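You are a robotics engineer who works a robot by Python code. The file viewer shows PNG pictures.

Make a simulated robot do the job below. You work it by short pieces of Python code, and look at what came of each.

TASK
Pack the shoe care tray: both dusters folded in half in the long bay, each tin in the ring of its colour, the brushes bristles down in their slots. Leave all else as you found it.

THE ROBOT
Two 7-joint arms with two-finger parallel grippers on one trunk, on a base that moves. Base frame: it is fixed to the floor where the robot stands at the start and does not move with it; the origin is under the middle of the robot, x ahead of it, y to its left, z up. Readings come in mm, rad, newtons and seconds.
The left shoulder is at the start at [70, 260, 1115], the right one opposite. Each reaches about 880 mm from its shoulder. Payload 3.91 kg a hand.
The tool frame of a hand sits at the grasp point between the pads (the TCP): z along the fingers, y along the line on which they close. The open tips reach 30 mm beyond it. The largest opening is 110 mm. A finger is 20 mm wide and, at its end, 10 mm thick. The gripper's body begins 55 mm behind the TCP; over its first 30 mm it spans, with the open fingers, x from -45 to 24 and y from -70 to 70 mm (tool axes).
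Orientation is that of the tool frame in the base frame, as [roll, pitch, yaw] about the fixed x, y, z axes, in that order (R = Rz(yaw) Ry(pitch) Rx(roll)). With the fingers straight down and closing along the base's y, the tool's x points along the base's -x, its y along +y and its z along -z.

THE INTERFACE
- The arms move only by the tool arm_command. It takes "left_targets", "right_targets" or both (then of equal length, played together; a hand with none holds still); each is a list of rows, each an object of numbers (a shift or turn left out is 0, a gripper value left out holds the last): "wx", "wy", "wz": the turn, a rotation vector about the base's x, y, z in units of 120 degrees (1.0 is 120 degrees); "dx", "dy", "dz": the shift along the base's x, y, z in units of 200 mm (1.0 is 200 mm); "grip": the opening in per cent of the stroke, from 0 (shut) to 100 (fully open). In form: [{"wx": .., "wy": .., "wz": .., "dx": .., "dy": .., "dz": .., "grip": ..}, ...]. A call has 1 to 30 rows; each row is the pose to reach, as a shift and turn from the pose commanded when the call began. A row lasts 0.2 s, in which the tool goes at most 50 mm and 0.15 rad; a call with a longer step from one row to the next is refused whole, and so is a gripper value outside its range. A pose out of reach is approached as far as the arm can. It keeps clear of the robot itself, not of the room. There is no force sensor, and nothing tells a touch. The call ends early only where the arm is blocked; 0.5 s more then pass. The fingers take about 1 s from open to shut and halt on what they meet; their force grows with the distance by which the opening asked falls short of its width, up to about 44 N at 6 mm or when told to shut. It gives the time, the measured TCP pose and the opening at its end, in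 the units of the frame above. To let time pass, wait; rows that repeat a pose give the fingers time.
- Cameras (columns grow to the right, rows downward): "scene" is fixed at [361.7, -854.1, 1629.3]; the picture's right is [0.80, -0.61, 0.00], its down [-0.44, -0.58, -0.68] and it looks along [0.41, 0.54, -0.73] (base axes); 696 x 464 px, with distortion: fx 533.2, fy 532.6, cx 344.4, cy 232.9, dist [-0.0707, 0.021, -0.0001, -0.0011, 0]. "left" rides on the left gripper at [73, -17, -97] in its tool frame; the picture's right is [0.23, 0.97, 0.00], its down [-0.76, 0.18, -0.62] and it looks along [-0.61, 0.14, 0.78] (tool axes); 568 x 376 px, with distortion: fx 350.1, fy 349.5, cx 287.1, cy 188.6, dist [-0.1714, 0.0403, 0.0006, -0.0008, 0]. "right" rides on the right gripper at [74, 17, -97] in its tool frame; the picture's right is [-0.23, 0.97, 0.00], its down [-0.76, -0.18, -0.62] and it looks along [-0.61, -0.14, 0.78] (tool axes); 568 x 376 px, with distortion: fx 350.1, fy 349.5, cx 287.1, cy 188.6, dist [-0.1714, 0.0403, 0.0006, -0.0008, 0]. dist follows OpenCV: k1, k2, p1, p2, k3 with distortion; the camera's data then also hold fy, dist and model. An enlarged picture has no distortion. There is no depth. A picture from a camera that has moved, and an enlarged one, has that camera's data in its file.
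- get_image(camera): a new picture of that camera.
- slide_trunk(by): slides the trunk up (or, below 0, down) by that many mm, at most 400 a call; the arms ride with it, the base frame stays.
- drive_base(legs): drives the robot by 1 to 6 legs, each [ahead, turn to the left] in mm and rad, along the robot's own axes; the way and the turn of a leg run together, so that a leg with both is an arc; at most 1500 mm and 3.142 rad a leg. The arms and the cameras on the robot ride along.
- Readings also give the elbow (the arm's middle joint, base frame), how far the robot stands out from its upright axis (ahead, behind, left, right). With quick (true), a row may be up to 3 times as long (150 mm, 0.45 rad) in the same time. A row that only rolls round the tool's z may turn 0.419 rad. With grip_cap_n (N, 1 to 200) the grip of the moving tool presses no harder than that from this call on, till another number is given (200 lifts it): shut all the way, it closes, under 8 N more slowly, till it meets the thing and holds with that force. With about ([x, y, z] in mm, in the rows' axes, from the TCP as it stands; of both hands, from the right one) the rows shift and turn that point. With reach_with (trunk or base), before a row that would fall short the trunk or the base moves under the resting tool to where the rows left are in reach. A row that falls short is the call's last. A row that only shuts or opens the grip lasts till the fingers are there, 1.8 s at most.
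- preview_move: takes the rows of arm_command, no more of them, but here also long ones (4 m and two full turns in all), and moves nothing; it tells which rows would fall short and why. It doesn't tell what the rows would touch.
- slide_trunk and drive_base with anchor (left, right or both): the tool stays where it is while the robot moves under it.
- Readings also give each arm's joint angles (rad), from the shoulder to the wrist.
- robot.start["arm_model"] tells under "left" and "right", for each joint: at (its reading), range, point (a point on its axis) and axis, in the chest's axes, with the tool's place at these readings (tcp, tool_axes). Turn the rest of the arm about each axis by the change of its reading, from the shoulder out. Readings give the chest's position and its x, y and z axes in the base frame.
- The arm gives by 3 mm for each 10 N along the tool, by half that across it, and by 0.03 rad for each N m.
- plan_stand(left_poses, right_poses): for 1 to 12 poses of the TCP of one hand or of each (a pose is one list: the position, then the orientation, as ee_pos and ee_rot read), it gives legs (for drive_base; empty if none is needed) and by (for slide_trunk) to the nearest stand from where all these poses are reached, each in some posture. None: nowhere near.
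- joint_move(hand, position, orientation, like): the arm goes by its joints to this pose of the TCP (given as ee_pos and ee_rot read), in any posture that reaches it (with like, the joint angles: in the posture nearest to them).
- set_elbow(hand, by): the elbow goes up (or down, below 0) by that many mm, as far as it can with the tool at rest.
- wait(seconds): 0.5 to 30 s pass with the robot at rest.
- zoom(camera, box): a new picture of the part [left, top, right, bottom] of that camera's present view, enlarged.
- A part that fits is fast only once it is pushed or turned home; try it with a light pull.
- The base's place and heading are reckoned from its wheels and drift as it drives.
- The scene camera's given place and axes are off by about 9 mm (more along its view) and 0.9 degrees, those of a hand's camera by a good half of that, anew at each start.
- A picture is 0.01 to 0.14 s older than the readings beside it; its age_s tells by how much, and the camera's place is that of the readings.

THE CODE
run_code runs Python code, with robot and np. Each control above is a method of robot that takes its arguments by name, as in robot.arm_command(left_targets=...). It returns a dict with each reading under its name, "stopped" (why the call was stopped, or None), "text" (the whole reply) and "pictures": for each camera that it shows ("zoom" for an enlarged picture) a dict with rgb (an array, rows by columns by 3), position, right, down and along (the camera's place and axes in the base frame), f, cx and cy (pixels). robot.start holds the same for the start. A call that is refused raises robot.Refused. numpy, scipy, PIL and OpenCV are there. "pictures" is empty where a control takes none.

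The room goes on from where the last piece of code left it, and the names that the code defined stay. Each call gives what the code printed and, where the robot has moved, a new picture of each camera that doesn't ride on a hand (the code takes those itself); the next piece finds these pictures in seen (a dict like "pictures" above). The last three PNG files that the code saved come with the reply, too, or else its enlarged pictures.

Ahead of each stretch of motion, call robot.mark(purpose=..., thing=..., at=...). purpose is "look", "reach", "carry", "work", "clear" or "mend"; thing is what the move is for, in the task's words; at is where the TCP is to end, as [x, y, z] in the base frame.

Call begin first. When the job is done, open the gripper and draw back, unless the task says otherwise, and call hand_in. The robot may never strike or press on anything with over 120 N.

Request:
begin()

```text
The code runs in /workdir/runs/start0.
time_s: 0.0
left_ee_pos: [527.2, -24.8, 1038.1]
left_ee_rot: [3.141, 0.0, -3.141]
left_finger_gap: 109.9
left_joint angles: [2.103, -0.124, -1.806, 1.253, -1.459, 0.593, 2.918]
left_elbow: [396.4, 184.8, 1299.3]
right_ee_pos: [365.1, -549.1, 1058.6]
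right_ee_rot: [-3.141, 0.0, 3.139]
right_finger_gap: 109.9
right_joint angles: [-0.086, 2.176, 0.155, 1.904, -1.395, 0.579, 2.033]
right_elbow: [117.5, -568.5, 1331.0]
trunk travel left (down, up): [-625.0, 315.0]
robot x, y, heading: [-0.0, 2.5, 0.0]
stands out: [576.0, 284.0, 323.0, 650.0]
chest position: [-0.3, -0.8, 1114.5]
chest axes: [[1.0, 0.0, -0.0001], [0.0, 1.0, 0.0003], [0.0001, -0.0003, 1.0]]
at 0 s; pictures: scene
```

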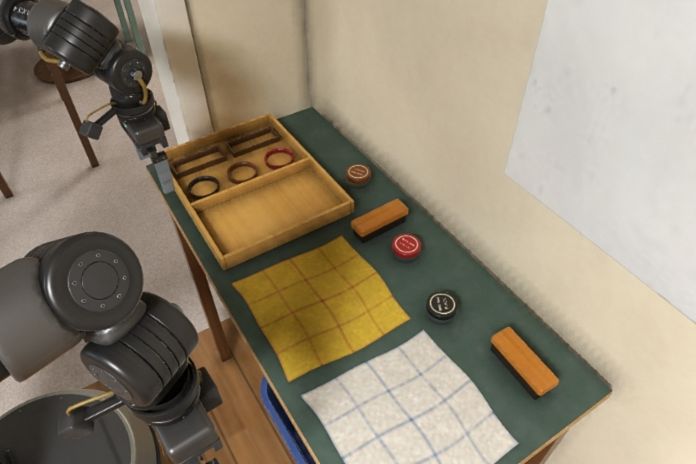

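```python
import numpy as np, cv2, json
from PIL import Image
print(robot.start.keys())
for k,v in robot.start.items():
    if k not in ('pictures','text'): print(k, v)
def info(p): return {k:(np.round(v,4).tolist() if isinstance(v,(list,np.ndarray)) else v) for k,v in p.items() if k!='rgb'}
print(info(robot.start['pictures']['scene']))
def save(p,name,s=1):
    im=Image.fromarray(np.asarray(p['rgb']).astype(np.uint8))
    if s!=1: im=im.resize((int(im.width*s),int(im.height*s)),Image.LANCZOS)
    im.save(name)
S0=robot.get_image(camera='scene')['pictures']['scene']
L0=robot.get_image(camera='left')['pictures']['left']
R0=robot.get_image(camera='right')['pictures']['right']
print(info(L0));print(info(R0))
save(S0,'s0.png',2);save(L0,'l0.png',2);save(R0,'r0.png',2)
```

```text
dict_keys(['stopped', 'text', 'time_s', 'left_ee_pos', 'left_ee_rot', 'left_finger_gap', 'left_joint angles', 'left_elbow', 'right_ee_pos', 'right_ee_rot', 'right_finger_gap', 'right_joint angles', 'right_elbow', 'trunk travel left (down, up)', 'robot x, y, heading', 'stands out', 'chest position', 'chest axes', 'pictures', 'arm_model'])
stopped None
time_s 0.0
left_ee_pos [527.2, -24.8, 1038.1]
left_ee_rot [3.141, 0.0, -3.141]
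left_finger_gap 109.9
left_joint angles [2.103, -0.124, -1.806, 1.253, -1.459, 0.593, 2.918]
left_elbow [396.4, 184.8, 1299.3]
right_ee_pos [365.1, -549.1, 1058.6]
right_ee_rot [-3.141, 0.0, 3.139]
right_finger_gap 109.9
right_joint angles [-0.086, 2.176, 0.155, 1.904, -1.395, 0.579, 2.033]
right_elbow [117.5, -568.5, 1331.0]
trunk travel left (down, up) [-625.0, 315.0]
robot x, y, heading [-0.0, 2.5, 0.0]
stands out [576.0, 284.0, 323.0, 650.0]
chest position [-0.3, -0.8, 1114.5]
chest axes [[1.0, 0.0, -0.0001], [0.0, 1.0, 0.0003], [0.0001, -0.0003, 1.0]]
arm_model {'left': {'at': [2.1026, -0.12357, -1.80607, 1.25367, -1.45997, 0.59411, 2.91784], 'range': [[-1.15192, 2.96706], [-0.40143, 2.56563], [-2.56563, 2.56563], [0.03491, 2.51327], [-1.46608, 1.46608], [-2.00713, 2.00713], [-3.00197, 3.00197]], 'point': [[69.8, 188.1, 0.0], [69.8, 260.4, 0.0], [166.9, 246.5, 57.2], [393.9, 184.0, 182.4], [484.2, -32.0, 178.5], [526.5, -22.4, 114.3], [526.5, -22.4, 59.3]], 'axis': [[0.0, -1.0, 0.0003], [-0.5072, 0.0002, 0.8618], [-0.8553, 0.123, -0.5034], [0.518, 0.2312, -0.8236], [-0.8079, -0.184, -0.5598], [-0.2219, 0.9751, -0.0002], [-0.0002, 0.0002, 1.0]], 'slides': [False, False, False, False, False, False, False], 'tcp': [526.5, -22.5, -75.7], 'tool_axes': [[-1.0, 0.0, -0.0002], [0.0, 1.0, -0.0002], [0.0002, -0.0002, -1.0]]}, 'right': {'at': [-0.08639, 2.17643, 0.15516, 1.90503, -1.39487, 0.58032, 2.03401], 'range': [[-1.15192, 2.96706], [-0.40143, 2.56563], [-2.56563, 2.56563], [0.03491, 2.51327], [-1.46608, 1.46608], [-2.00713, 2.00713], [-3.00197, 3.00197]], 'point': [[69.8, -187.5, 0.1], [69.8, -259.9, 0.2], [75.4, -353.2, 64.6], [119.2, -568.2, 216.1], [345.3, -509.5, 199.1], [364.2, -547.7, 134.3], [364.2, -547.8, 79.3]], 'axis': [[0.0, -1.0, 0.0003], [-0.9963, 0.0, 0.0861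], [0.049, -0.822, 0.5673], [-0.0841, 0.5626, 0.8225], [0.3727, -0.7477, 0.5496], [0.8952, 0.4457, -0.0006], [0.0001, -0.0017, -1.0]], 'slides': [False, False, False, False, False, False, False], 'tcp': [364.2, -548.0, -55.7], 'tool_axes': [[-1.0, 0.0012, -0.0001], [0.0012, 1.0, -0.0017], [0.0001, -0.0017, -1.0]]}}
{'position': [361.7, -854.1, 1629.3], 'right': [0.7955, -0.606, 0.0], 'down': [-0.4429, -0.5814, -0.6826], 'along': [0.4136, 0.543, -0.7308], 'f': 533.2, 'cx': 344.4, 'cy': 232.9, 'fy': 532.6, 'dist': [-0.0707, 0.021, -0.0001, -0.0011, 0.0], 'model': 'radial', 'age_s': 0.02}
{'position': [453.4, -40.0, 1135.1], 'right': [-0.226, 0.9741, -0.0009], 'down': [0.761, 0.1772, 0.6241], 'along': [0.6081, 0.1404, -0.7814], 'f': 350.1, 'cx': 287.1, 'cy': 188.6, 'fy': 349.5, 'dist': [-0.1714, 0.0403, 0.0006, -0.0008, 0.0], 'model': 'radial', 'age_s': 0.022}
{'position': [290.6, -532.3, 1157.3], 'right': [0.2301, 0.9732, -0.0016], 'down': [0.7607, -0.1788, 0.624], 'along': [0.607, -0.1448, -0.7814], 'f': 350.1, 'cx': 287.1, 'cy': 188.6, 'fy': 349.5, 'dist': [-0.1714, 0.0403, 0.0006, -0.0008, 0.0], 'model': 'radial', 'age_s': 0.044}
at 0 s; pictures: s0.png, l0.png, r0.png
```

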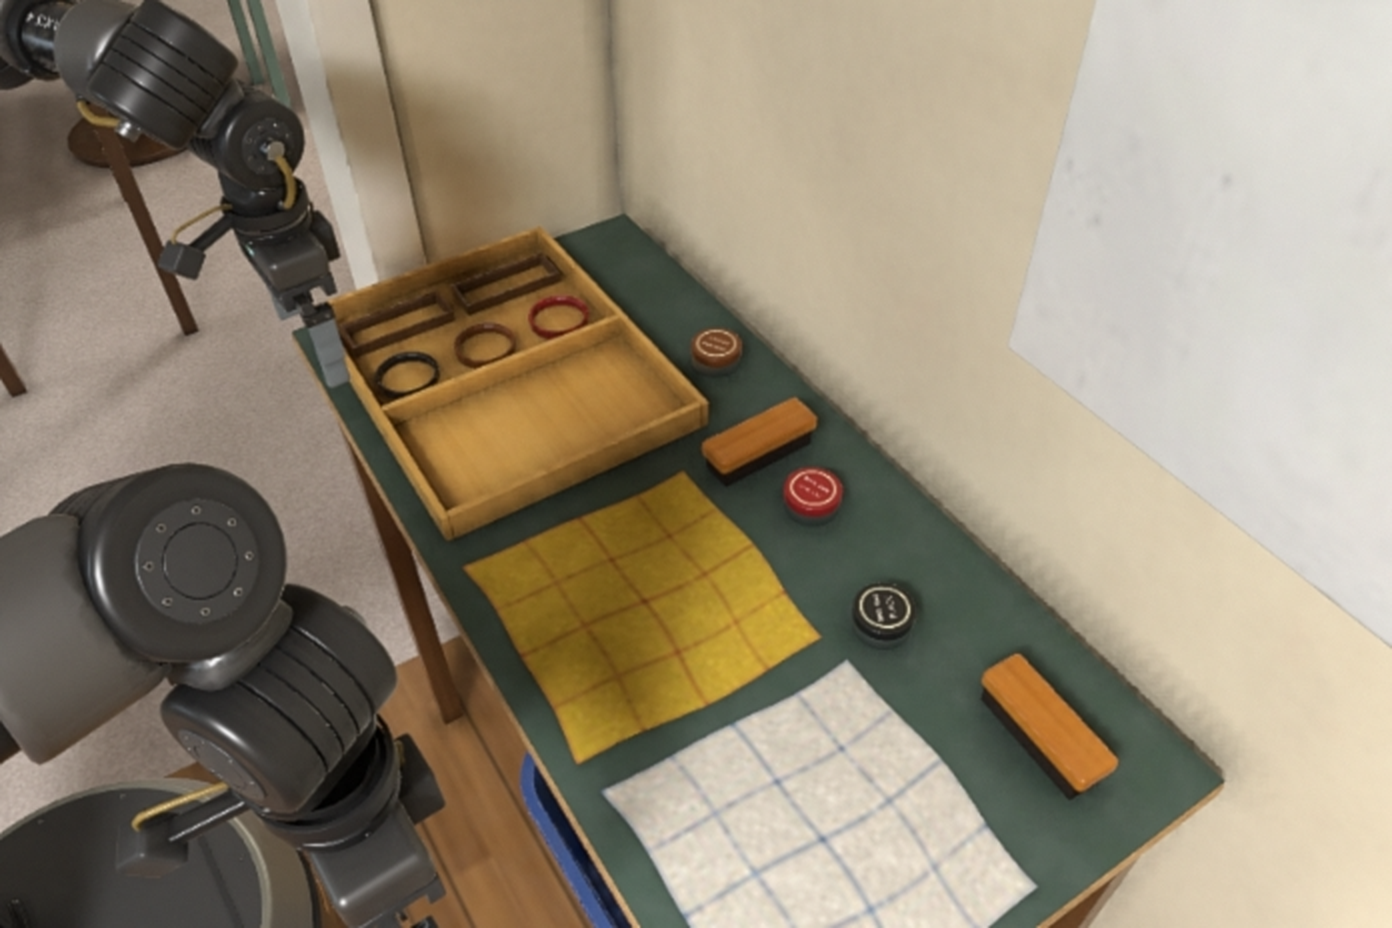

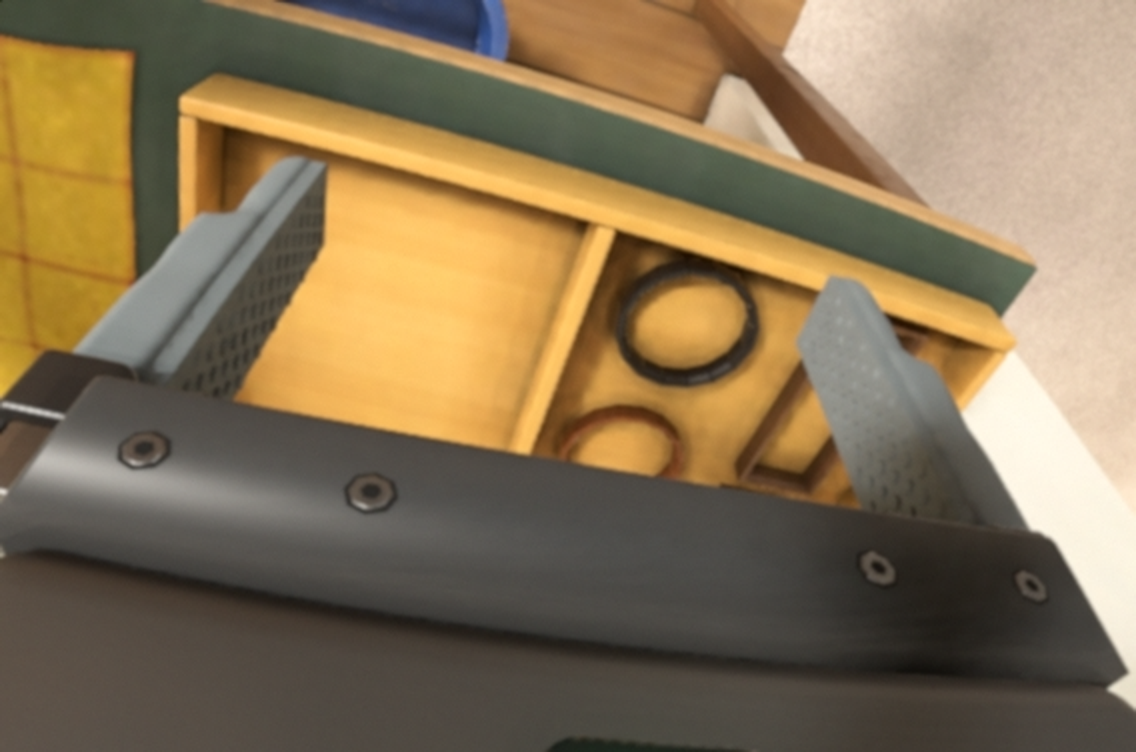

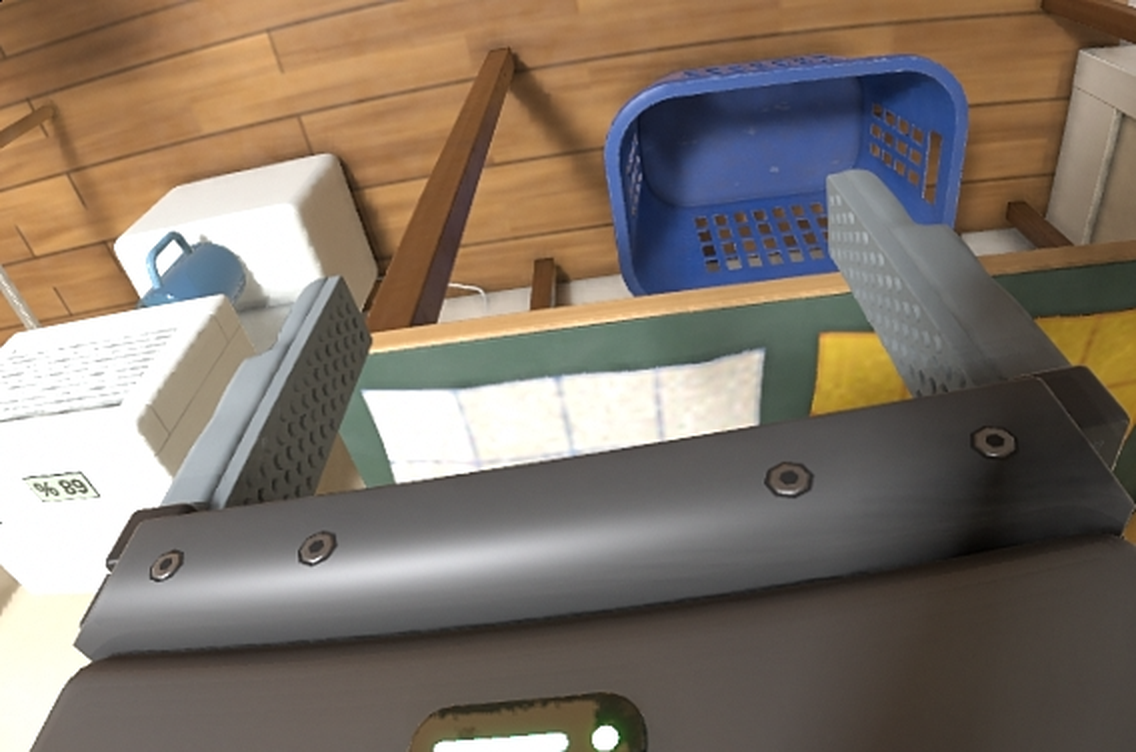

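```python
def zoom(cam,box,name=None):
    p=robot.zoom(camera=cam,box=box)['pictures']['zoom']
    if name: save(p,name)
    return p
Z1=zoom('scene',[150,100,370,280],'z1.png');print(info(Z1),Z1['rgb'].shape)
Z2=zoom('scene',[320,150,480,330],'z2.png');print(info(Z2),Z2['rgb'].shape)
Z3=zoom('scene',[420,280,620,420],'z3.png');print(info(Z3),Z3['rgb'].shape)
```

```text
{'position': [361.7, -854.1, 1629.3], 'right': [0.7955, -0.606, 0.0], 'down': [-0.4429, -0.5814, -0.6826], 'along': [0.4136, 0.543, -0.7308], 'f': 1344.8, 'cx': 563.6, 'cy': 339.6, 'age_s': 0.02} (460, 696, 3)
{'position': [361.7, -854.1, 1629.3], 'right': [0.7955, -0.606, 0.0], 'down': [-0.4429, -0.5814, -0.6826], 'along': [0.4136, 0.543, -0.7308], 'f': 1350.4, 'cx': 205.8, 'cy': 211.6, 'age_s': 0.02} (460, 696, 3)
{'position': [361.7, -854.1, 1629.3], 'right': [0.7955, -0.606, 0.0], 'down': [-0.4429, -0.5814, -0.6826], 'along': [0.4136, 0.543, -0.7308], 'f': 1688.3, 'cx': -220.8, 'cy': -149.8, 'age_s': 0.02} (460, 696, 3)
at 0 s; pictures: z1.png, z2.png, z3.png
```

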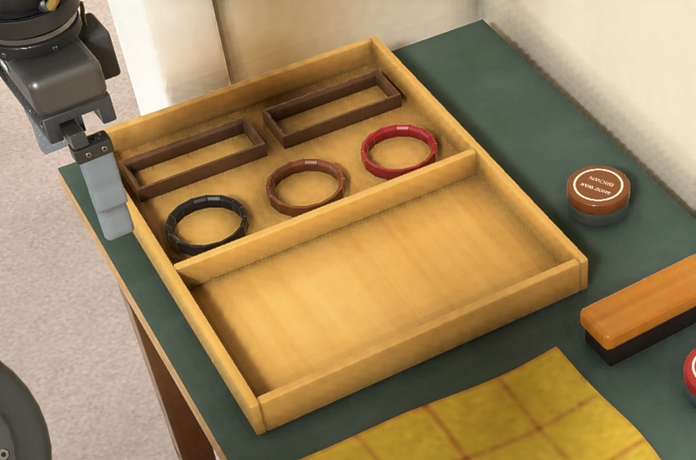

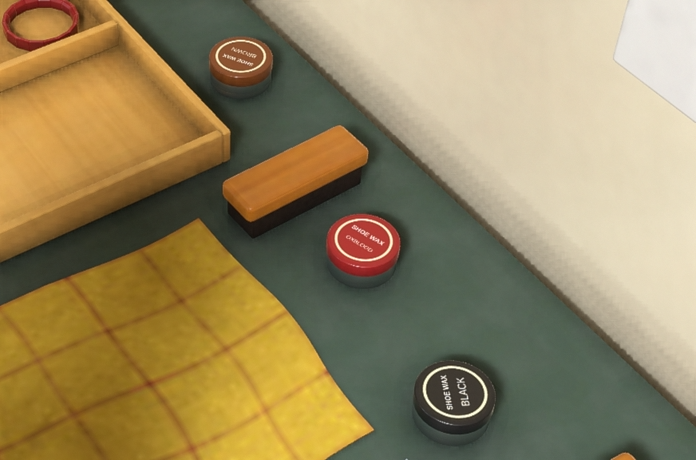

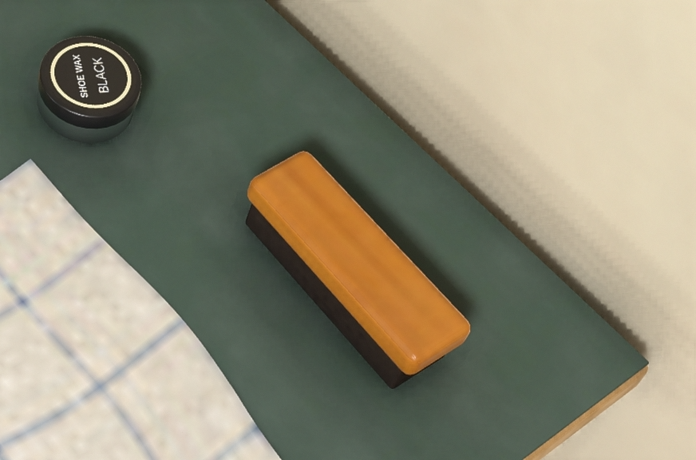

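```python
def camR(p): return np.array([p['right'],p['down'],p['along']],float).T
def camK(p): return np.array([[p['f'],0,p['cx']],[0,p.get('fy',p['f']),p['cy']],[0,0,1.]])
def camD(p): return np.array(p.get('dist',[0,0,0,0,0]) or [0]*5,float)
def ray(p,uv):
    n=cv2.undistortPointsIter(np.array([[uv]],float),camK(p),camD(p),None,None,(3,100,1e-9))[0,0]
    d=camR(p)@np.array([n[0],n[1],1.]);return np.array(p['position'],float),d/np.linalg.norm(d)
def hit(p,uv,z):
    o,d=ray(p,uv);return o+d*(z-o[2])/d[2]
def proj(p,P):
    P=np.atleast_2d(np.array(P,float));c=(P-np.array(p['position']))@camR(p)
    return cv2.projectPoints(c,np.zeros(3),np.zeros(3),camK(p),camD(p))[0][:,0]
def tri(*obs):
    A=np.zeros((3,3));b=np.zeros(3);rs=[ray(p,uv) for p,uv in obs]
    for o,d in rs:
        M=np.eye(3)-np.outer(d,d);A+=M;b+=M@o
    X=np.linalg.solve(A,b)
    return X,[float(np.linalg.norm(np.cross(X-o,d))) for o,d in rs]
np.set_printoptions(precision=1,suppress=True)
h=lambda u,v:((u-.5)/2,(v-.5)/2)
print('yellow NL',tri((S0,h(465,568)),(L0,h(135,52))))
print('table corner',tri((S0,h(293,332)),(L0,h(1035,266))))
print('white NL',tri((S0,h(603,790)),(R0,h(765,348))))
print('yellow NR',tri((S0,h(578,764)),(R0,h(820,333))))
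print('tray top NR',tri((Z1,(257,400)),(L0,h(180,97))))
print('tray bot NR',tri((Z1,(259,435)),(L0,h(219,73))))
print('black ring',tri((Z1,(207,222)),(L0,h(688,323))))
Z4=zoom('scene',[220,225,420,390],'z4.png')
Z5=zoom('scene',[290,320,530,464],'z5.png')
ZL=zoom('left',[0,0,568,260],'zl.png');print(info(ZL))
```

```text
Traceback (most recent call last):
  File "code3", line 20, in <module>
    print('yellow NL',tri((S0,h(465,568)),(L0,h(135,52))))
                      ~~~^^^^^^^^^^^^^^^^^^^^^^^^^^^^^^^^
  File "code3", line 13, in tri
    A=np.zeros((3,3));b=np.zeros(3);rs=[ray(p,uv) for p,uv in obs]
                                        ~~~^^^^^^
  File "code3", line 5, in ray
    n=cv2.undistortPointsIter(np.array([[uv]],float),camK(p),camD(p),None,None,(3,100,1e-9))[0,0]
                                                             ~~~~^^^
  File "code3", line 3, in camD
    def camD(p): return np.array(p.get('dist',[0,0,0,0,0]) or [0]*5,float)
                                 ^^^^^^^^^^^^^^^^^^^^^^^^^^^^^^^^^^
ValueError: The truth value of an array with more than one element is ambiguous. Use a.any() or a.all()
at 0 s; pictures: none, as the robot has not moved
```

```python
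def camD(p):
    d=p.get('dist',None)
    return np.zeros(5) if d is None else np.array(d,float)
def ray(p,uv):
    x=(uv[0]-p['cx'])/p['f'];y=(uv[1]-p['cy'])/p.get('fy',p['f']);k1,k2,p1,p2,k3=camD(p);a,b=x,y
    for _ in range(40):
        r2=a*a+b*b;s=1+k1*r2+k2*r2*r2+k3*r2**3
        a,b=(x-2*p1*a*b-p2*(r2+2*a*a))/s,(y-p1*(r2+2*b*b)-2*p2*a*b)/s
    d=camR(p)@np.array([a,b,1.]);return np.array(p['position'],float),d/np.linalg.norm(d)
print('yellow NL',tri((S0,h(465,568)),(L0,h(135,52))))
print('table corner',tri((S0,h(293,332)),(L0,h(1035,266))))
print('white NL',tri((S0,h(603,790)),(R0,h(765,348))))
print('yellow NR',tri((S0,h(578,764)),(R0,h(820,333))))
print('tray top NR',tri((Z1,(257,400)),(L0,h(180,97))))
print('tray bot NR',tri((Z1,(259,435)),(L0,h(219,73))))
print('black ring',tri((Z1,(207,222)),(L0,h(688,323))))
Z4=zoom('scene',[220,225,420,390],'z4.png')
Z5=zoom('scene',[290,320,530,464],'z5.png')
ZL=zoom('left',[0,0,568,260],'zl.png');print(info(ZL))
```

```text
yellow NL (array([ 565.3, -225.3,  813.8]), [4.498102840504062, 4.498102840504295])
table corner (array([602.7, 340.8, 716.7]), [2.199193896149997, 2.1991938961500335])
white NL (array([ 551.1, -486. ,  817.4]), [10.04702256114536, 10.047022561145504])
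yellow NR (array([ 547. , -453.4,  818. ]), [10.658256374606507, 10.658256374606474])
tray top NR (array([ 572.3, -185.8,  849.7]), [6.61847024001196, 6.6184702400119155])
tray bot NR (array([ 569.6, -184.7,  811.5]), [4.030757751121973, 4.030757751121792])
black ring (array([658.3,  74.1, 803.3]), [0.5388900302767121, 0.5388900302767335])
{'position': [453.4, -40.0, 1135.1], 'right': [-0.226, 0.9741, -0.0009], 'down': [0.761, 0.1772, 0.6241], 'along': [0.6081, 0.1404, -0.7814], 'f': 294.8, 'cx': 286.4, 'cy': 189.8, 'age_s': 0.022}
at 0 s; pictures: z4.png, z5.png, zl.png
```

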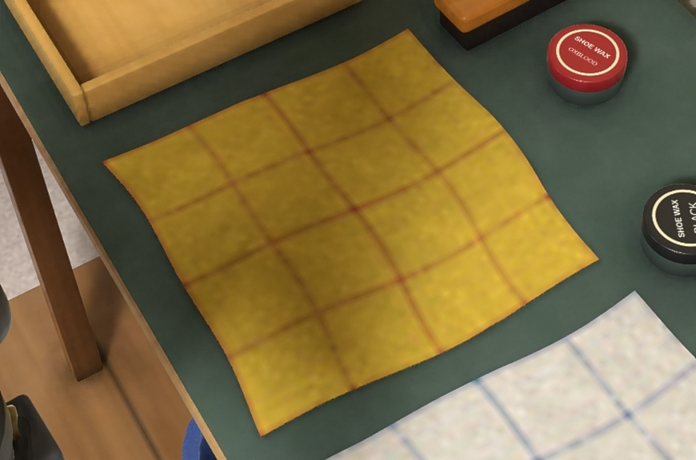

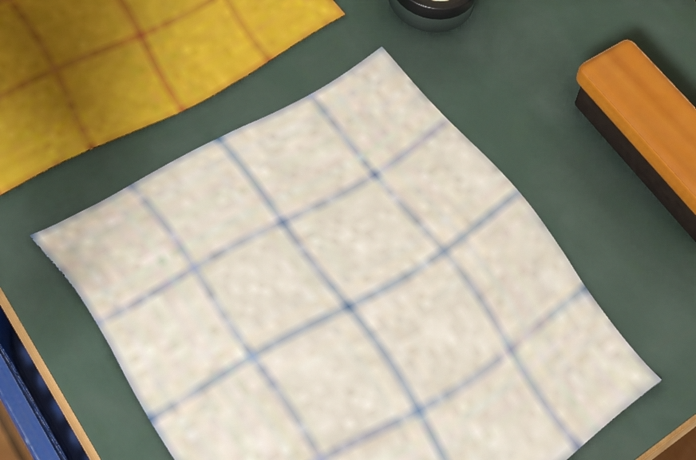

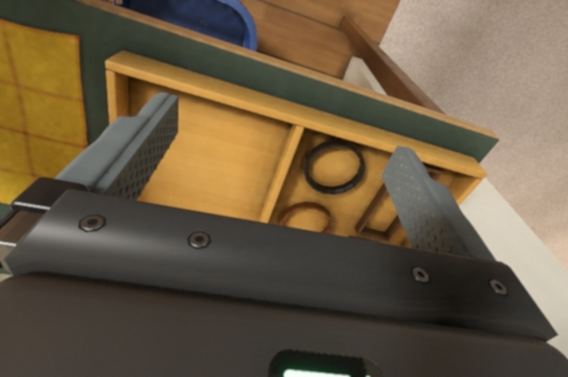

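```python
def topview(p,z,x0,x1,y0,y1,s=1.0,grid=50):
    # up = +x, left = +y
    xs=x1-np.arange(int((x1-x0)*s))/s; ys=y1-np.arange(int((y1-y0)*s))/s
    Y,X=np.meshgrid(ys,xs);P=np.stack([X,Y,np.full_like(X,z)],-1).reshape(-1,3)
    c=(P-np.array(p['position']))@camR(p);a=c[:,0]/c[:,2];b=c[:,1]/c[:,2];r2=a*a+b*b
    k1,k2,p1,p2,k3=camD(p);sc=1+k1*r2+k2*r2*r2
    u=(a*sc+2*p1*a*b+p2*(r2+2*a*a))*p['f']+p['cx'];v=(b*sc+p1*(r2+2*b*b)+2*p2*a*b)*p.get('fy',p['f'])+p['cy']
    u[(c[:,2]<1)|(r2>2.2)]=-10
    im=cv2.remap(np.ascontiguousarray(p['rgb']).astype(np.uint8),u.reshape(X.shape).astype(np.float32),v.reshape(X.shape).astype(np.float32),cv2.INTER_CUBIC)
    if grid:
        ov=im.copy()
        for x in range(int(np.ceil(x0/grid)*grid),int(x1),grid):
            r=int(round((x1-x)*s));cv2.line(ov,(0,r),(im.shape[1],r),(0,255,255),1);cv2.putText(im,str(x),(2,r-2),0,0.4,(255,255,255),1);cv2.putText(ov,str(x),(2,r-2),0,0.4,(255,255,255),1)
        for y in range(int(np.ceil(y0/grid)*grid),int(y1),grid):
            q=int(round((y1-y)*s));cv2.line(ov,(q,0),(q,im.shape[0]),(0,255,255),1);cv2.putText(im,str(y),(q+2,12),0,0.4,(255,255,255),1);cv2.putText(ov,str(y),(q+2,12),0,0.4,(255,255,255),1)
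        im=cv2.addWeighted(im,0.7,ov,0.3,0)
    return im
Image.fromarray(topview(S0,812,450,1100,-850,300,1.2)).save('top.png')
Z6=zoom('scene',[120,110,236,200],'z6.png');print(info(Z6))
Z7=zoom('scene',[130,380,260,464],'z7.png');print(info(Z7))
for y in (-24.8-55,-24.8+55):
    print(proj(Z6,[[527.2,y,1008.1],[517.2,y,1008.1],[537.2,y,1008.1]]))
```

```text
{'position': [361.7, -854.1, 1629.3], 'right': [0.7955, -0.606, 0.0], 'down': [-0.4429, -0.5814, -0.6826], 'along': [0.4136, 0.543, -0.7308], 'f': 2669.7, 'cx': 1189.6, 'cy': 624.9, 'age_s': 0.02}
{'position': [361.7, -854.1, 1629.3], 'right': [0.7955, -0.606, 0.0], 'down': [-0.4429, -0.5814, -0.6826], 'along': [0.4136, 0.543, -0.7308], 'f': 2767.7, 'cx': 1136.9, 'cy': -769.1, 'age_s': 0.02}
[[233.8 343.3]
 [206.9 354.7]
 [260.4 332.1]]
[[113.2 189.8]
 [ 87.5 199.8]
 [138.7 179.8]]
at 0 s; pictures: top.png, z6.png, z7.png
```

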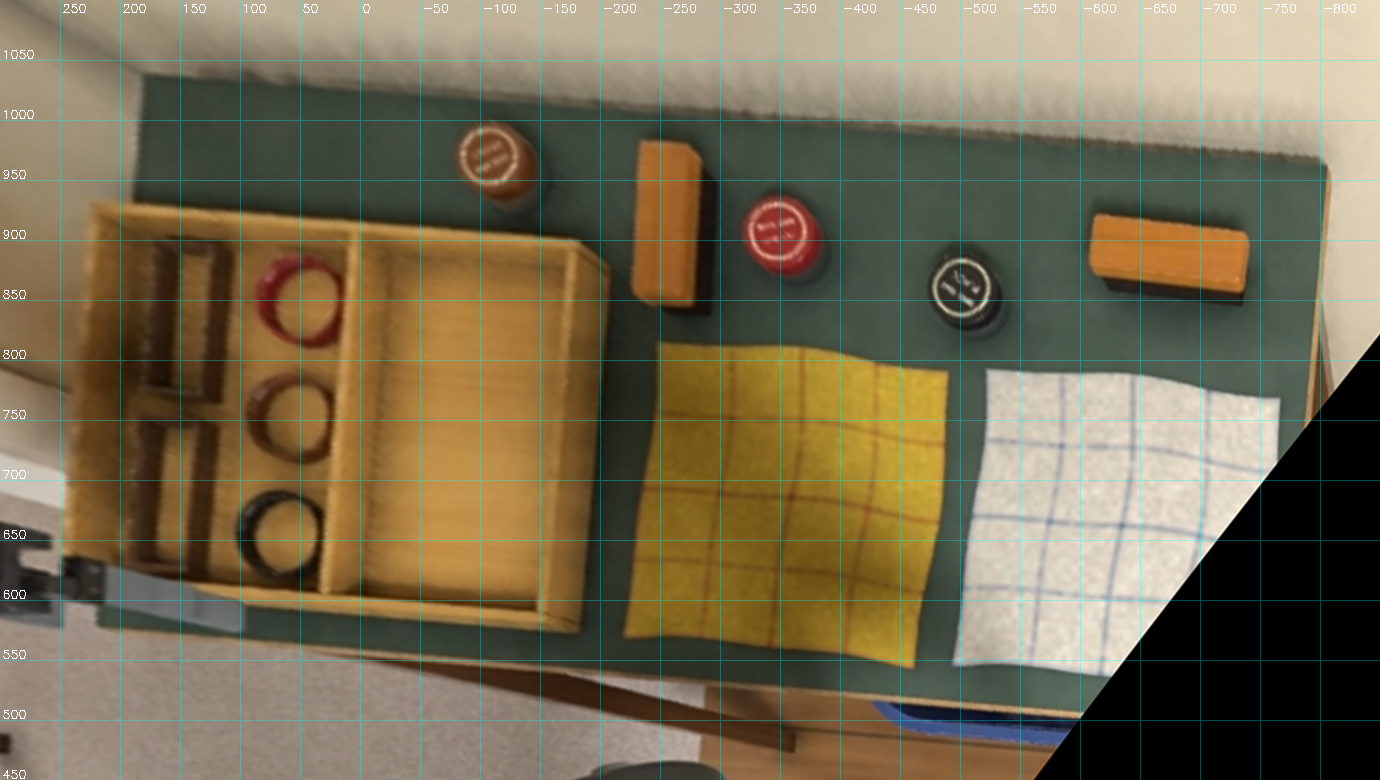

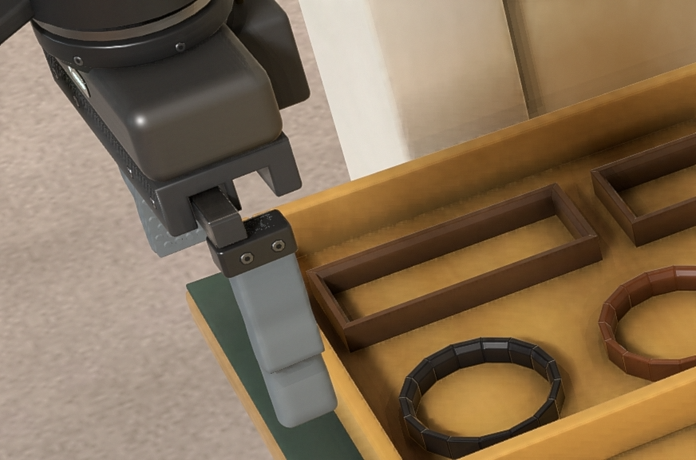

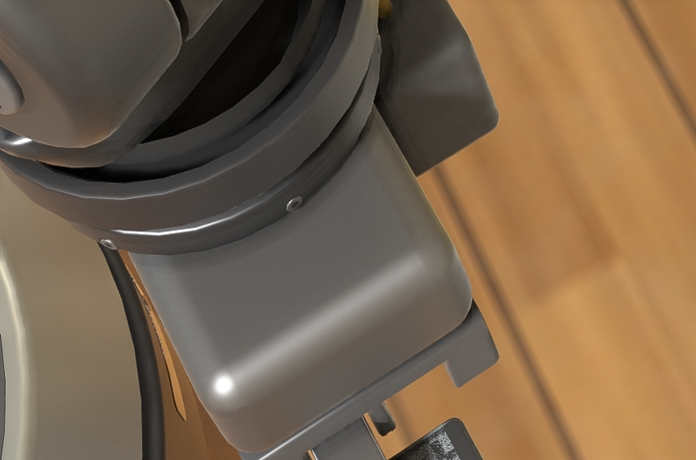

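```python
ZLa=zoom('left',[50,10,230,130],'za.png');print(info(ZLa),ZLa['rgb'].shape)
ZLb=zoom('left',[350,90,530,210],'zb.png');print(info(ZLb))
ZLc=zoom('left',[240,90,420,250],'zc.png');print(info(ZLc))
def tool2cam(hand):
    s=-1 if hand=='left' else 1
    return
for y in (-55,55):
    print(proj(ZLa if y<0 else ZLb,[[517.2,-24.8+y,1008.1],[537.2,-24.8+y,1008.1]]))
```

```text
{'position': [453.4, -40.0, 1135.1], 'right': [-0.226, 0.9741, -0.0009], 'down': [0.761, 0.1772, 0.6241], 'along': [0.6081, 0.1404, -0.7814], 'f': 906.9, 'cx': 709.1, 'cy': 529.9, 'age_s': 0.022} (377, 568, 3)
{'position': [453.4, -40.0, 1135.1], 'right': [-0.226, 0.9741, -0.0009], 'down': [0.761, 0.1772, 0.6241], 'along': [0.6081, 0.1404, -0.7814], 'f': 959.8, 'cx': -173.5, 'cy': 307.1, 'age_s': 0.022}
{'position': [453.4, -40.0, 1135.1], 'right': [-0.226, 0.9741, -0.0009], 'down': [0.761, 0.1772, 0.6241], 'along': [0.6081, 0.1404, -0.7814], 'f': 792.3, 'cx': 181.3, 'cy': 232.8, 'age_s': 0.022}
[[345.7 271.3]
 [347.9 388.5]]
[[177.5 188.5]
 [123.7 288.8]]
at 0 s; pictures: za.png, zb.png, zc.png
```

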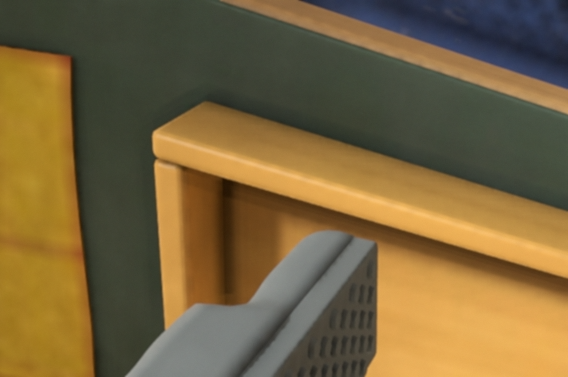

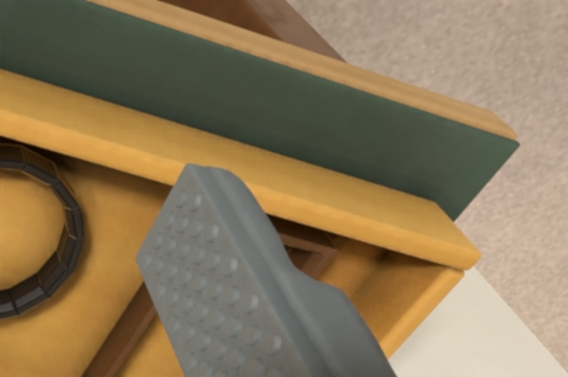

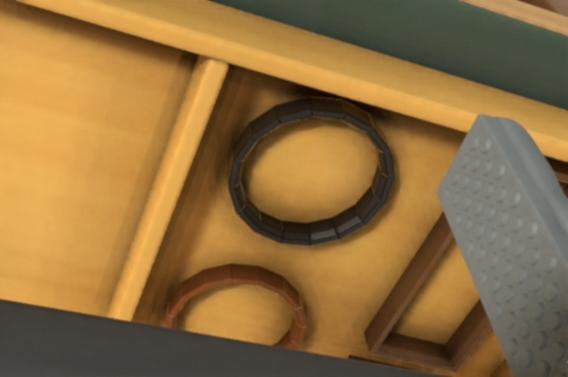

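```python
ZRa=zoom('right',[120,120,300,250],'za.png');print(info(ZRa),ZRa['rgb'].shape)
ZRb=zoom('right',[340,70,540,220],'zb.png');print(info(ZRb))
ZLd=zoom('left',[0,0,180,190],'zc.png');print(info(ZLd))
for y in (-55,55):
    print(proj(ZRa if y<0 else ZRb,[[355.1,-549.1+y,1028.6],[375.1,-549.1+y,1028.6]]))
```

```text
{'position': [290.6, -532.3, 1157.3], 'right': [0.2301, 0.9732, -0.0016], 'down': [0.7607, -0.1788, 0.624], 'along': [0.607, -0.1448, -0.7814], 'f': 966.6, 'cx': 507.7, 'cy': 198.9, 'age_s': 0.044} (377, 568, 3)
{'position': [290.6, -532.3, 1157.3], 'right': [0.2301, 0.9732, -0.0016], 'down': [0.7607, -0.1788, 0.624], 'along': [0.607, -0.1448, -0.7814], 'f': 780.2, 'cx': -93.9, 'cy': 299.4, 'age_s': 0.044}
{'position': [453.4, -40.0, 1135.1], 'right': [-0.226, 0.9741, -0.0009], 'down': [0.761, 0.1772, 0.6241], 'along': [0.6081, 0.1404, -0.7814], 'f': 583.2, 'cx': 566.7, 'cy': 374.0, 'age_s': 0.022}
[[154.7  80.4]
 [208.5 179.9]]
[[209.7  78. ]
 [209.1 177.5]]
at 0 s; pictures: za.png, zb.png, zc.png
```

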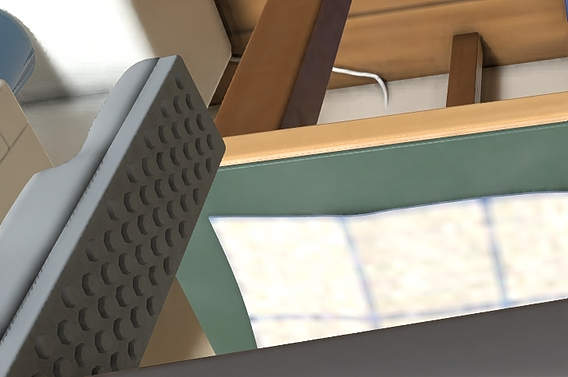

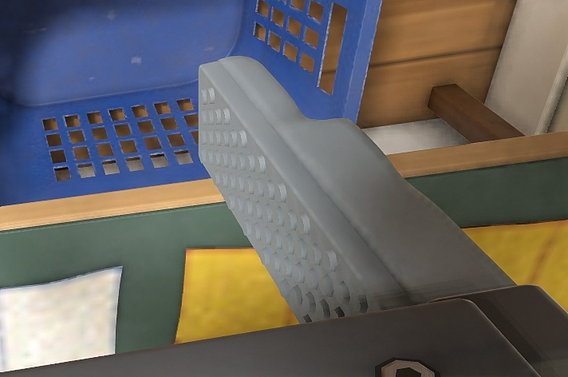

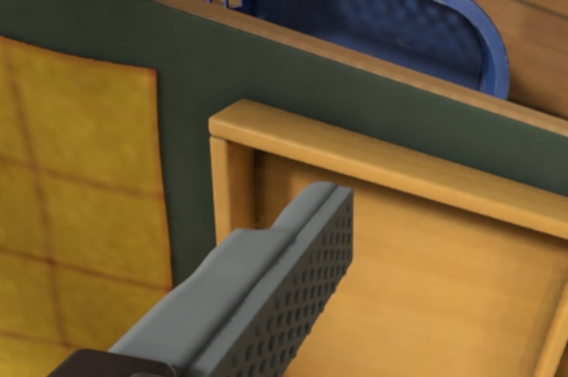

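```python
Z8=zoom('scene',[175,180,291,275],'za.png')
Z9=zoom('scene',[215,100,331,180],'zb.png')
Z10=zoom('scene',[300,155,430,245],'zc.png')
```

```text
at 0 s; pictures: za.png, zb.png, zc.png
```

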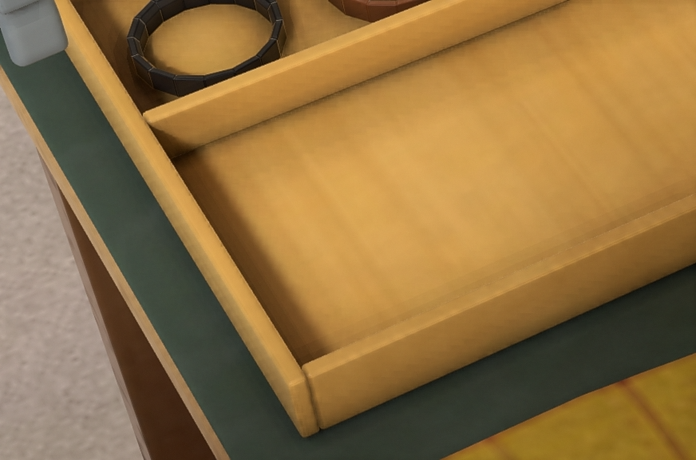

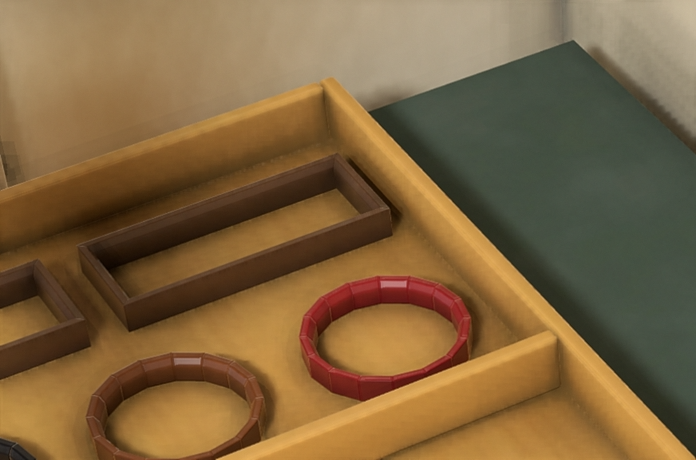

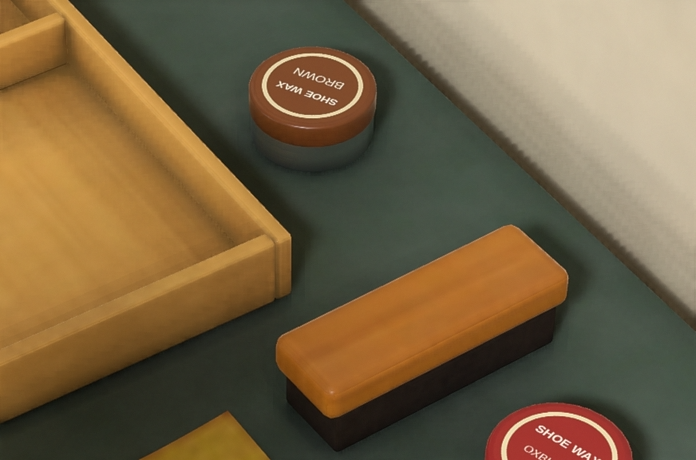

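```python
from scipy.optimize import least_squares
from scipy.spatial.transform import Rotation as Ro
def Rm(rpy): return Ro.from_euler('xyz',rpy).as_matrix()
st=robot.start
OBS=[]   # (cam, pic, name, uv, sigma_px, stand)
FIX=[]   # (cam,pic,tcp,R,(sx,sy,gap,extra),uv,sig)
ZG={}    # name -> (group, offset, sigma)
def ob(cam,p,name,uv,sig=2.0,stand=0): OBS.append((cam,p,name,np.array(uv,float),sig,stand))
TL=(np.array(st['left_ee_pos']),Rm(st['left_ee_rot']));TR=(np.array(st['right_ee_pos']),Rm(st['right_ee_rot']))
for p,uv,sx,sy in [(ZLa,(377,242),1,-1),(ZLa,(377,357),-1,-1),(ZLb,(189,164),1,1),(ZLb,(137,259),-1,1)]: FIX.append(('left',p,TL,(sx,sy*55),uv,2.5))
for p,uv,sx,sy in [(ZRa,(177,55),1,-1),(ZRa,(226,148),-1,-1),(ZRb,(199,66),1,1),(ZRb,(200,160),-1,1)]: FIX.append(('right',p,TR,(sx,sy*55),uv,2.5))
FIX.append(('scene',Z6,TL,(1,55),(158,257),4));FIX.append(('scene',Z6,TL,(-1,55),(207,238),6))
FIX.append(('scene',Z6,TL,(0,-63),(311,421),6))
ob('scene',Z4,'yNL',(104,161));ob('left',ZLa,'yNL',(71,56))
ob('scene',Z4,'y_l1',(190,125));ob('left',ZLd,'y_l1',(163,197))
ob('scene',Z4,'y_l2',(267,92));ob('left',ZLd,'y_l2',(171,289))
ob('scene',Z4,'y_11',(234,182));ob('left',ZLd,'y_11',(34,168))
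ob('scene',Z4,'y_12',(310,151));ob('left',ZLd,'y_12',(51,262))
ob('scene',Z4,'y_n1',(149,219));ob('left',ZLd,'y_n1',(8,40))
ob('scene',Z8,'tNRb',(306,438),3);ob('left',ZLa,'tNRb',(206,101))
ob('scene',Z8,'tNRt',(293,381),4);ob('left',ZLa,'tNRt',(153,133),3)
ob('scene',Z6,'tabNL',(186,284),3);ob('left',ZLb,'tabNL',(520,143))
ob('scene',Z6,'s1FR',(600,236),3);ob('left',ZLc,'s1FR',(365,333),3)
ob('scene',Z6,'ringK',(482,389),3);ob('left',ZLc,'ringK',(312,176),3)
ob('scene',Z4,'yNR',(261,436));ob('right',ZRb,'yNR',(187,249))
ob('scene',Z5,'wNL',(31,236));ob('right',ZRb,'wNL',(123,267))
ob('right',ZRa,'wNR',(209,217))
ob('scene',Z9,'tabFL',(573,40),3);ob('scene',Z3,'tabFR',(648,363),3)
ob('scene',Z10,'tFRb',(291,294),3);ob('scene',Z10,'tFRt',(291,234),3);ob('scene',Z9,'tFLt',(332,77),3)
ob('scene',Z4,'yFL',(408,29));ob('scene',Z4,'yFR',(599,259));ob('scene',Z5,'wFL',(383,47));ob('scene',Z5,'wFR',(662,380))
for n in ['tabNL','tabFL','tabFR','tNRb','tFRb']: ZG[n]=('table',0,0.5)
for n in ['yNL','yNR','wNL','wNR','yFL','yFR','wFL','wFR']: ZG[n]=('table',2,2.5)
for n in ['y_l1','y_l2','y_11','y_12','y_n1']: ZG[n]=('table',3,4)
for n in ['tNRt','tFRt','tFLt']: ZG[n]=('traytop',0,0.5)
CAMS=['scene','left','right'];CAL={c:np.zeros(6) for c in CAMS};STAND={0:np.zeros(3)};PIV={0:np.zeros(3)}
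PT={};GZ={'table':800.,'traytop':840.}
def cal(cam,p,c=None,stand=0,sv=None):
    c=CAL[cam] if c is None else c
    R=camR(p);pos=np.array(p['position'],float)+R@c[:3];R=R@Ro.from_rotvec(c[3:]).as_matrix()
    sv=STAND.get(stand,np.zeros(3)) if sv is None else sv
    if cam!='scene' and stand:
        Q=Ro.from_rotvec([0,0,sv[2]]).as_matrix();pv=PIV[stand]
        pos=Q@(pos-pv)+pv+np.array([sv[0],sv[1],0]);R=Q@R
    q=dict(p);q['position']=pos;q['right'],q['down'],q['along']=R.T;return q
def fproj(p,P):
    c=(np.asarray(P,float)-p['position'])@camR(p);a=c[...,0]/c[...,2];b=c[...,1]/c[...,2];r2=a*a+b*b
    k1,k2,p1,p2,k3=camD(p);sc=1+k1*r2+k2*r2*r2
    return np.stack([(a*sc+2*p1*a*b+p2*(r2+2*a*a))*p['f']+p['cx'],(b*sc+p1*(r2+2*b*b)+2*p2*a*b)*p.get('fy',p['f'])+p['cy']],-1)
def extra(P,G):
    r=[]
    u=lambda v:v/np.linalg.norm(v)
    r.append(u(P['tabNL']-P['tabFL'])@u(P['tabFR']-P['tabFL'])/0.004)
    r.append(u(P['tNRt']-P['tFRt'])@u(P['tFLt']-P['tFRt'])/0.006)
    r+=list((P['tNRt']-P['tNRb'])[:2]/1.0)+list((P['tFRt']-P['tFRb'])[:2]/1.0)
    return r
def bundle(tipsig=2.0,verbose=True):
    names=sorted({o[2] for o in OBS});groups=sorted({g[0] for g in ZG.values()});stands=[s for s in STAND if s]
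    for n in names:
        if n not in PT:
            o=[o for o in OBS if o[2]==n][0];PT[n]=hit(cal(o[0],o[1],stand=o[5]),o[3],GZ.get(ZG.get(n,('table',))[0],820))
    x0=np.concatenate([CAL[c] for c in CAMS]+[[30,10]]+[[GZ.get(g,820) for g in groups]]+[STAND[s] for s in stands]+[PT[n] for n in names])
    def unp(x):
        C={c:x[6*i:6*i+6] for i,c in enumerate(CAMS)};k=20
        G=dict(zip(groups,x[k:k+len(groups)]));k+=len(groups)
        S={s:x[k+3*i:k+3*i+3] for i,s in enumerate(stands)};S[0]=np.zeros(3);k+=3*len(stands)
        return C,x[18:20],G,S,{n:x[k+3*i:k+3*i+3] for i,n in enumerate(names)}
    def res(x):
        C,tip,G,S,P=unp(x);r=[];cache={}
        def cc(cam,p,s):
            if id(p) not in cache: cache[id(p)]=cal(cam,p,C[cam],s,S[s])
            return cache[id(p)]
        for cam,p,n,uv,sig,s in OBS: r+=list((fproj(cc(cam,p,s),P[n])-uv)/sig)
        for cam,p,T,(sx,y),uv,sig in FIX: r+=list((fproj(cal(cam,p,C[cam]),T[0]+T[1]@np.array([sx*tip[1],y,tip[0]]))-np.array(uv))/sig)
        for c in CAMS:
            k=1 if c=='scene' else 0.55
            r+=list(C[c][:3]/(k*np.array([7,7,12.])))+list(C[c][3:]/(k*0.0157))
        for s in stands: r+=list(S[s]/np.array([8,8,0.015]))
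        r+=[(tip[0]-30)/tipsig,(tip[1]-10)/0.5]
        for n,(g,o,s) in ZG.items():
            if n in P: r.append((P[n][2]-G[g]-o)/s)
        return np.array(r+extra(P,G))
    sol=least_squares(res,x0,x_scale='jac',loss='soft_l1',f_scale=2.0);C,tip,G,S,P=unp(sol.x)
    CAL.update(C);GZ.update(G);PT.update(P);STAND.update(S)
    sd=np.sqrt(np.diag(np.linalg.pinv(sol.jac.T@sol.jac)));_,_,Gs,_,Ps=unp(sd)
    print('cost',round(sol.cost,1),'n',len(sol.fun),'tip',tip,{g:(round(G[g],1),round(Gs[g],1)) for g in G})
    for c in CAMS: print(c,C[c][:3],np.degrees(C[c][3:]).round(2).tolist())
    for s in stands: print('stand',s,S[s][:2],round(np.degrees(S[s][2]),2))
    rr=sol.fun[:2*len(OBS)].reshape(-1,2)
    for o,e in zip(OBS,rr):
        if np.abs(e).max()>2: print('  big',o[0],o[2],e*o[4])
    if verbose:
        print('fix',(sol.fun[2*len(OBS):2*len(OBS)+2*len(FIX)].reshape(-1,2)).round(1).tolist())
        for n in names: print(n,P[n],Ps[n])
bundle()
```

```text
cost 14.4 n 141 tip [32.   9.8] {'table': (np.float64(844.9), np.float64(2.9)), 'traytop': (np.float64(878.9), np.float64(2.8))}
scene [ -2.6 -12.    4.4] [0.63, -1.1, -0.57]
left [-3.4  1.7 -2.3] [-0.82, 0.1, -0.43]
right [-0.8  3.8 -5.8] [0.05, -0.01, -0.32]
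  big scene s1FR [-0.9  6.9]
  big left s1FR [1.4 7.8]
fix [[0.2, 0.6], [-0.1, -0.1], [0.1, -0.6], [-0.4, 0.0], [0.2, -0.2], [-0.2, 0.6], [0.3, -0.0], [-0.3, -0.2], [-0.4, -0.2], [-0.1, -0.2], [-0.5, -1.1]]
ringK [632.   55.3 861.9] [2.1 2.4 3.6]
s1FR [720.8 115.4 863.2] [2.9 3.5 4.6]
tFLt [883.4 190.6 878.9] [3.2 4.3 2.8]
tFRb [ 858.3 -194.5  844.9] [3.3 2.3 2.9]
tFRt [ 858.3 -194.5  878.9] [3.3 2.3 2.8]
tNRb [ 561.4 -174.9  845. ] [1.4 1.2 2.8]
tNRt [ 561.3 -174.8  878.9] [1.3 1.3 2.8]
tabFL [1012.8  196.   844.9] [4.2 4.3 2.9]
tabFR [ 946.5 -775.   845. ] [5.8 4.3 2.9]
tabNL [560.6 227.  845. ] [1.6 3.8 2.9]
wFL [ 778.7 -504.2  846.9] [3.8 2.8 3.8]
wFR [ 758.3 -741.2  846.9] [4.2 3.7 3.8]
wNL [ 538.5 -480.9  847.8] [2.3 1.9 3.6]
wNR [ 517.1 -718.3  846.9] [3.  3.3 3.8]
yFL [ 796.5 -235.2  846.9] [3.5 3.3 3.8]
yFR [ 775.9 -472.3  846.9] [3.7 2.8 3.8]
yNL [ 557.6 -211.6  846.2] [1.5 1.5 2.9]
yNR [ 535.6 -449.2  846.9] [2.2 2.  3.6]
y_11 [ 619.9 -280.1  847. ] [1.9 1.8 3.1]
y_12 [ 675.8 -288.2  847.3] [2.2 1.9 3.2]
y_l1 [ 620.8 -219.7  847.3] [1.8 1.6 3.1]
y_l2 [ 679.5 -226.1  847.3] [2.1 1.8 3.2]
y_n1 [ 559.7 -272.6  846.7] [1.7 1.7 3. ]
at 0 s; pictures: none, as the robot has not moved
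```

```python
def H(p,uv,z,cam='scene',stand=0): return hit(cal(cam,p,stand=stand),uv,z)
def vert(p,uvb,uvt,zb,cam='scene',stand=0):
    B=H(p,uvb,zb,cam,stand);o,d=ray(cal(cam,p,stand=stand),uvt);t=((B-o)[:2]@d[:2])/(d[:2]@d[:2]);return B,(o+d*t)
T=GZ['table']
print('bay floor corner via top',vert(Z10,(66,62),(65,15),T+6))
print('slot',vert(Z9,(130,331),(127,303),T+6),vert(Z9,(392,237),(390,207),T+6))
print('ring',vert(Z9,(362,400),(360,381),T+6))
print('brush1',vert(Z10,(336,450),(332,398),T))
print('tin',vert(Z10,(312,172),(312,129),T))
for n,p,uvs in [('slot2',Z9,[(79,245),(339,153),(390,207),(127,303)]),('slot1',Z6,[(307,269),(557,183),(600,236),(345,325)])]:
    print(n,[H(p,uv,T+21) for uv in uvs])
for n,p,uvs in [('K',Z6,[(399,398),(565,380),(482,389)]),('B',Z9,[(86,415),(264,398),(175,406)]),('R',Z9,[(299,335),(472,320),(386,328)])]:
    print(n,[H(p,uv,T+18) for uv in uvs])
print('tins',H(Z10,(312,87),T+28),H(Z2,(364,240),T+28),H(Z3,(91,76),T+28))
print('bay',[H(Z8,uv,T+34) for uv in [(302,366),(147,123)]],[H(Z10,uv,T+34) for uv in [(265,233),(65,17)]])
Image.fromarray(topview(cal('scene',S0),T,480,1050,-820,260,1.3)).save('top.png')
Image.fromarray(topview(cal('scene',S0),T+34,480,1050,-820,260,1.3)).save('top2.png')
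```

```text
bay floor corner via top (array([863.1, -18.1, 850.9]), array([864. , -18.6, 877.7]))
slot (array([739.7, 118. , 850.9]), array([740.7, 117.7, 865.3])) (array([861. , 108.4, 850.9]), array([861.6, 108.1, 866.6]))
ring (array([794.1,  21.9, 850.9]), array([794.3,  21.8, 860.8]))
brush1 (array([ 819.6, -276. ,  844.9]), array([ 817.9, -274.7,  874.6]))
tin (array([ 911.6, -138.8,  844.9]), array([ 911.4, -138.7,  869.6]))
slot2 [array([742.8, 164.2, 865.9]), array([864.7, 156. , 865.9]), array([862. , 108.8, 865.9]), array([740.3, 116.8, 865.9])]
slot1 [array([603. , 175. , 865.9]), array([724.7, 165. , 865.9]), array([722.2, 116.6, 865.9]), array([600.6, 127.3, 865.9])]
K [array([600.1,  70.7, 862.9]), array([663.9,  38.2, 862.9]), array([631.9,  54.5, 862.9])]
B [array([694.6,  66.1, 862.9]), array([756.7,  33.1, 862.9]), array([725.7,  49.9, 862.9])]
R [array([788.3,  59.7, 862.9]), array([850.3,  25.8, 862.9]), array([819.2,  42.4, 862.9])]
tins [ 925.8 -119.5  872.9] [ 870.4 -348.8  872.9] [ 827.8 -494.4  872.9]
bay [array([ 568.3, -169.4,  878.9]), array([578.8,  -4.4, 878.9])] [array([ 850.1, -187.6,  878.9]), array([862.4, -21.1, 878.9])]
at 0 s; pictures: top.png, top2.png
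```

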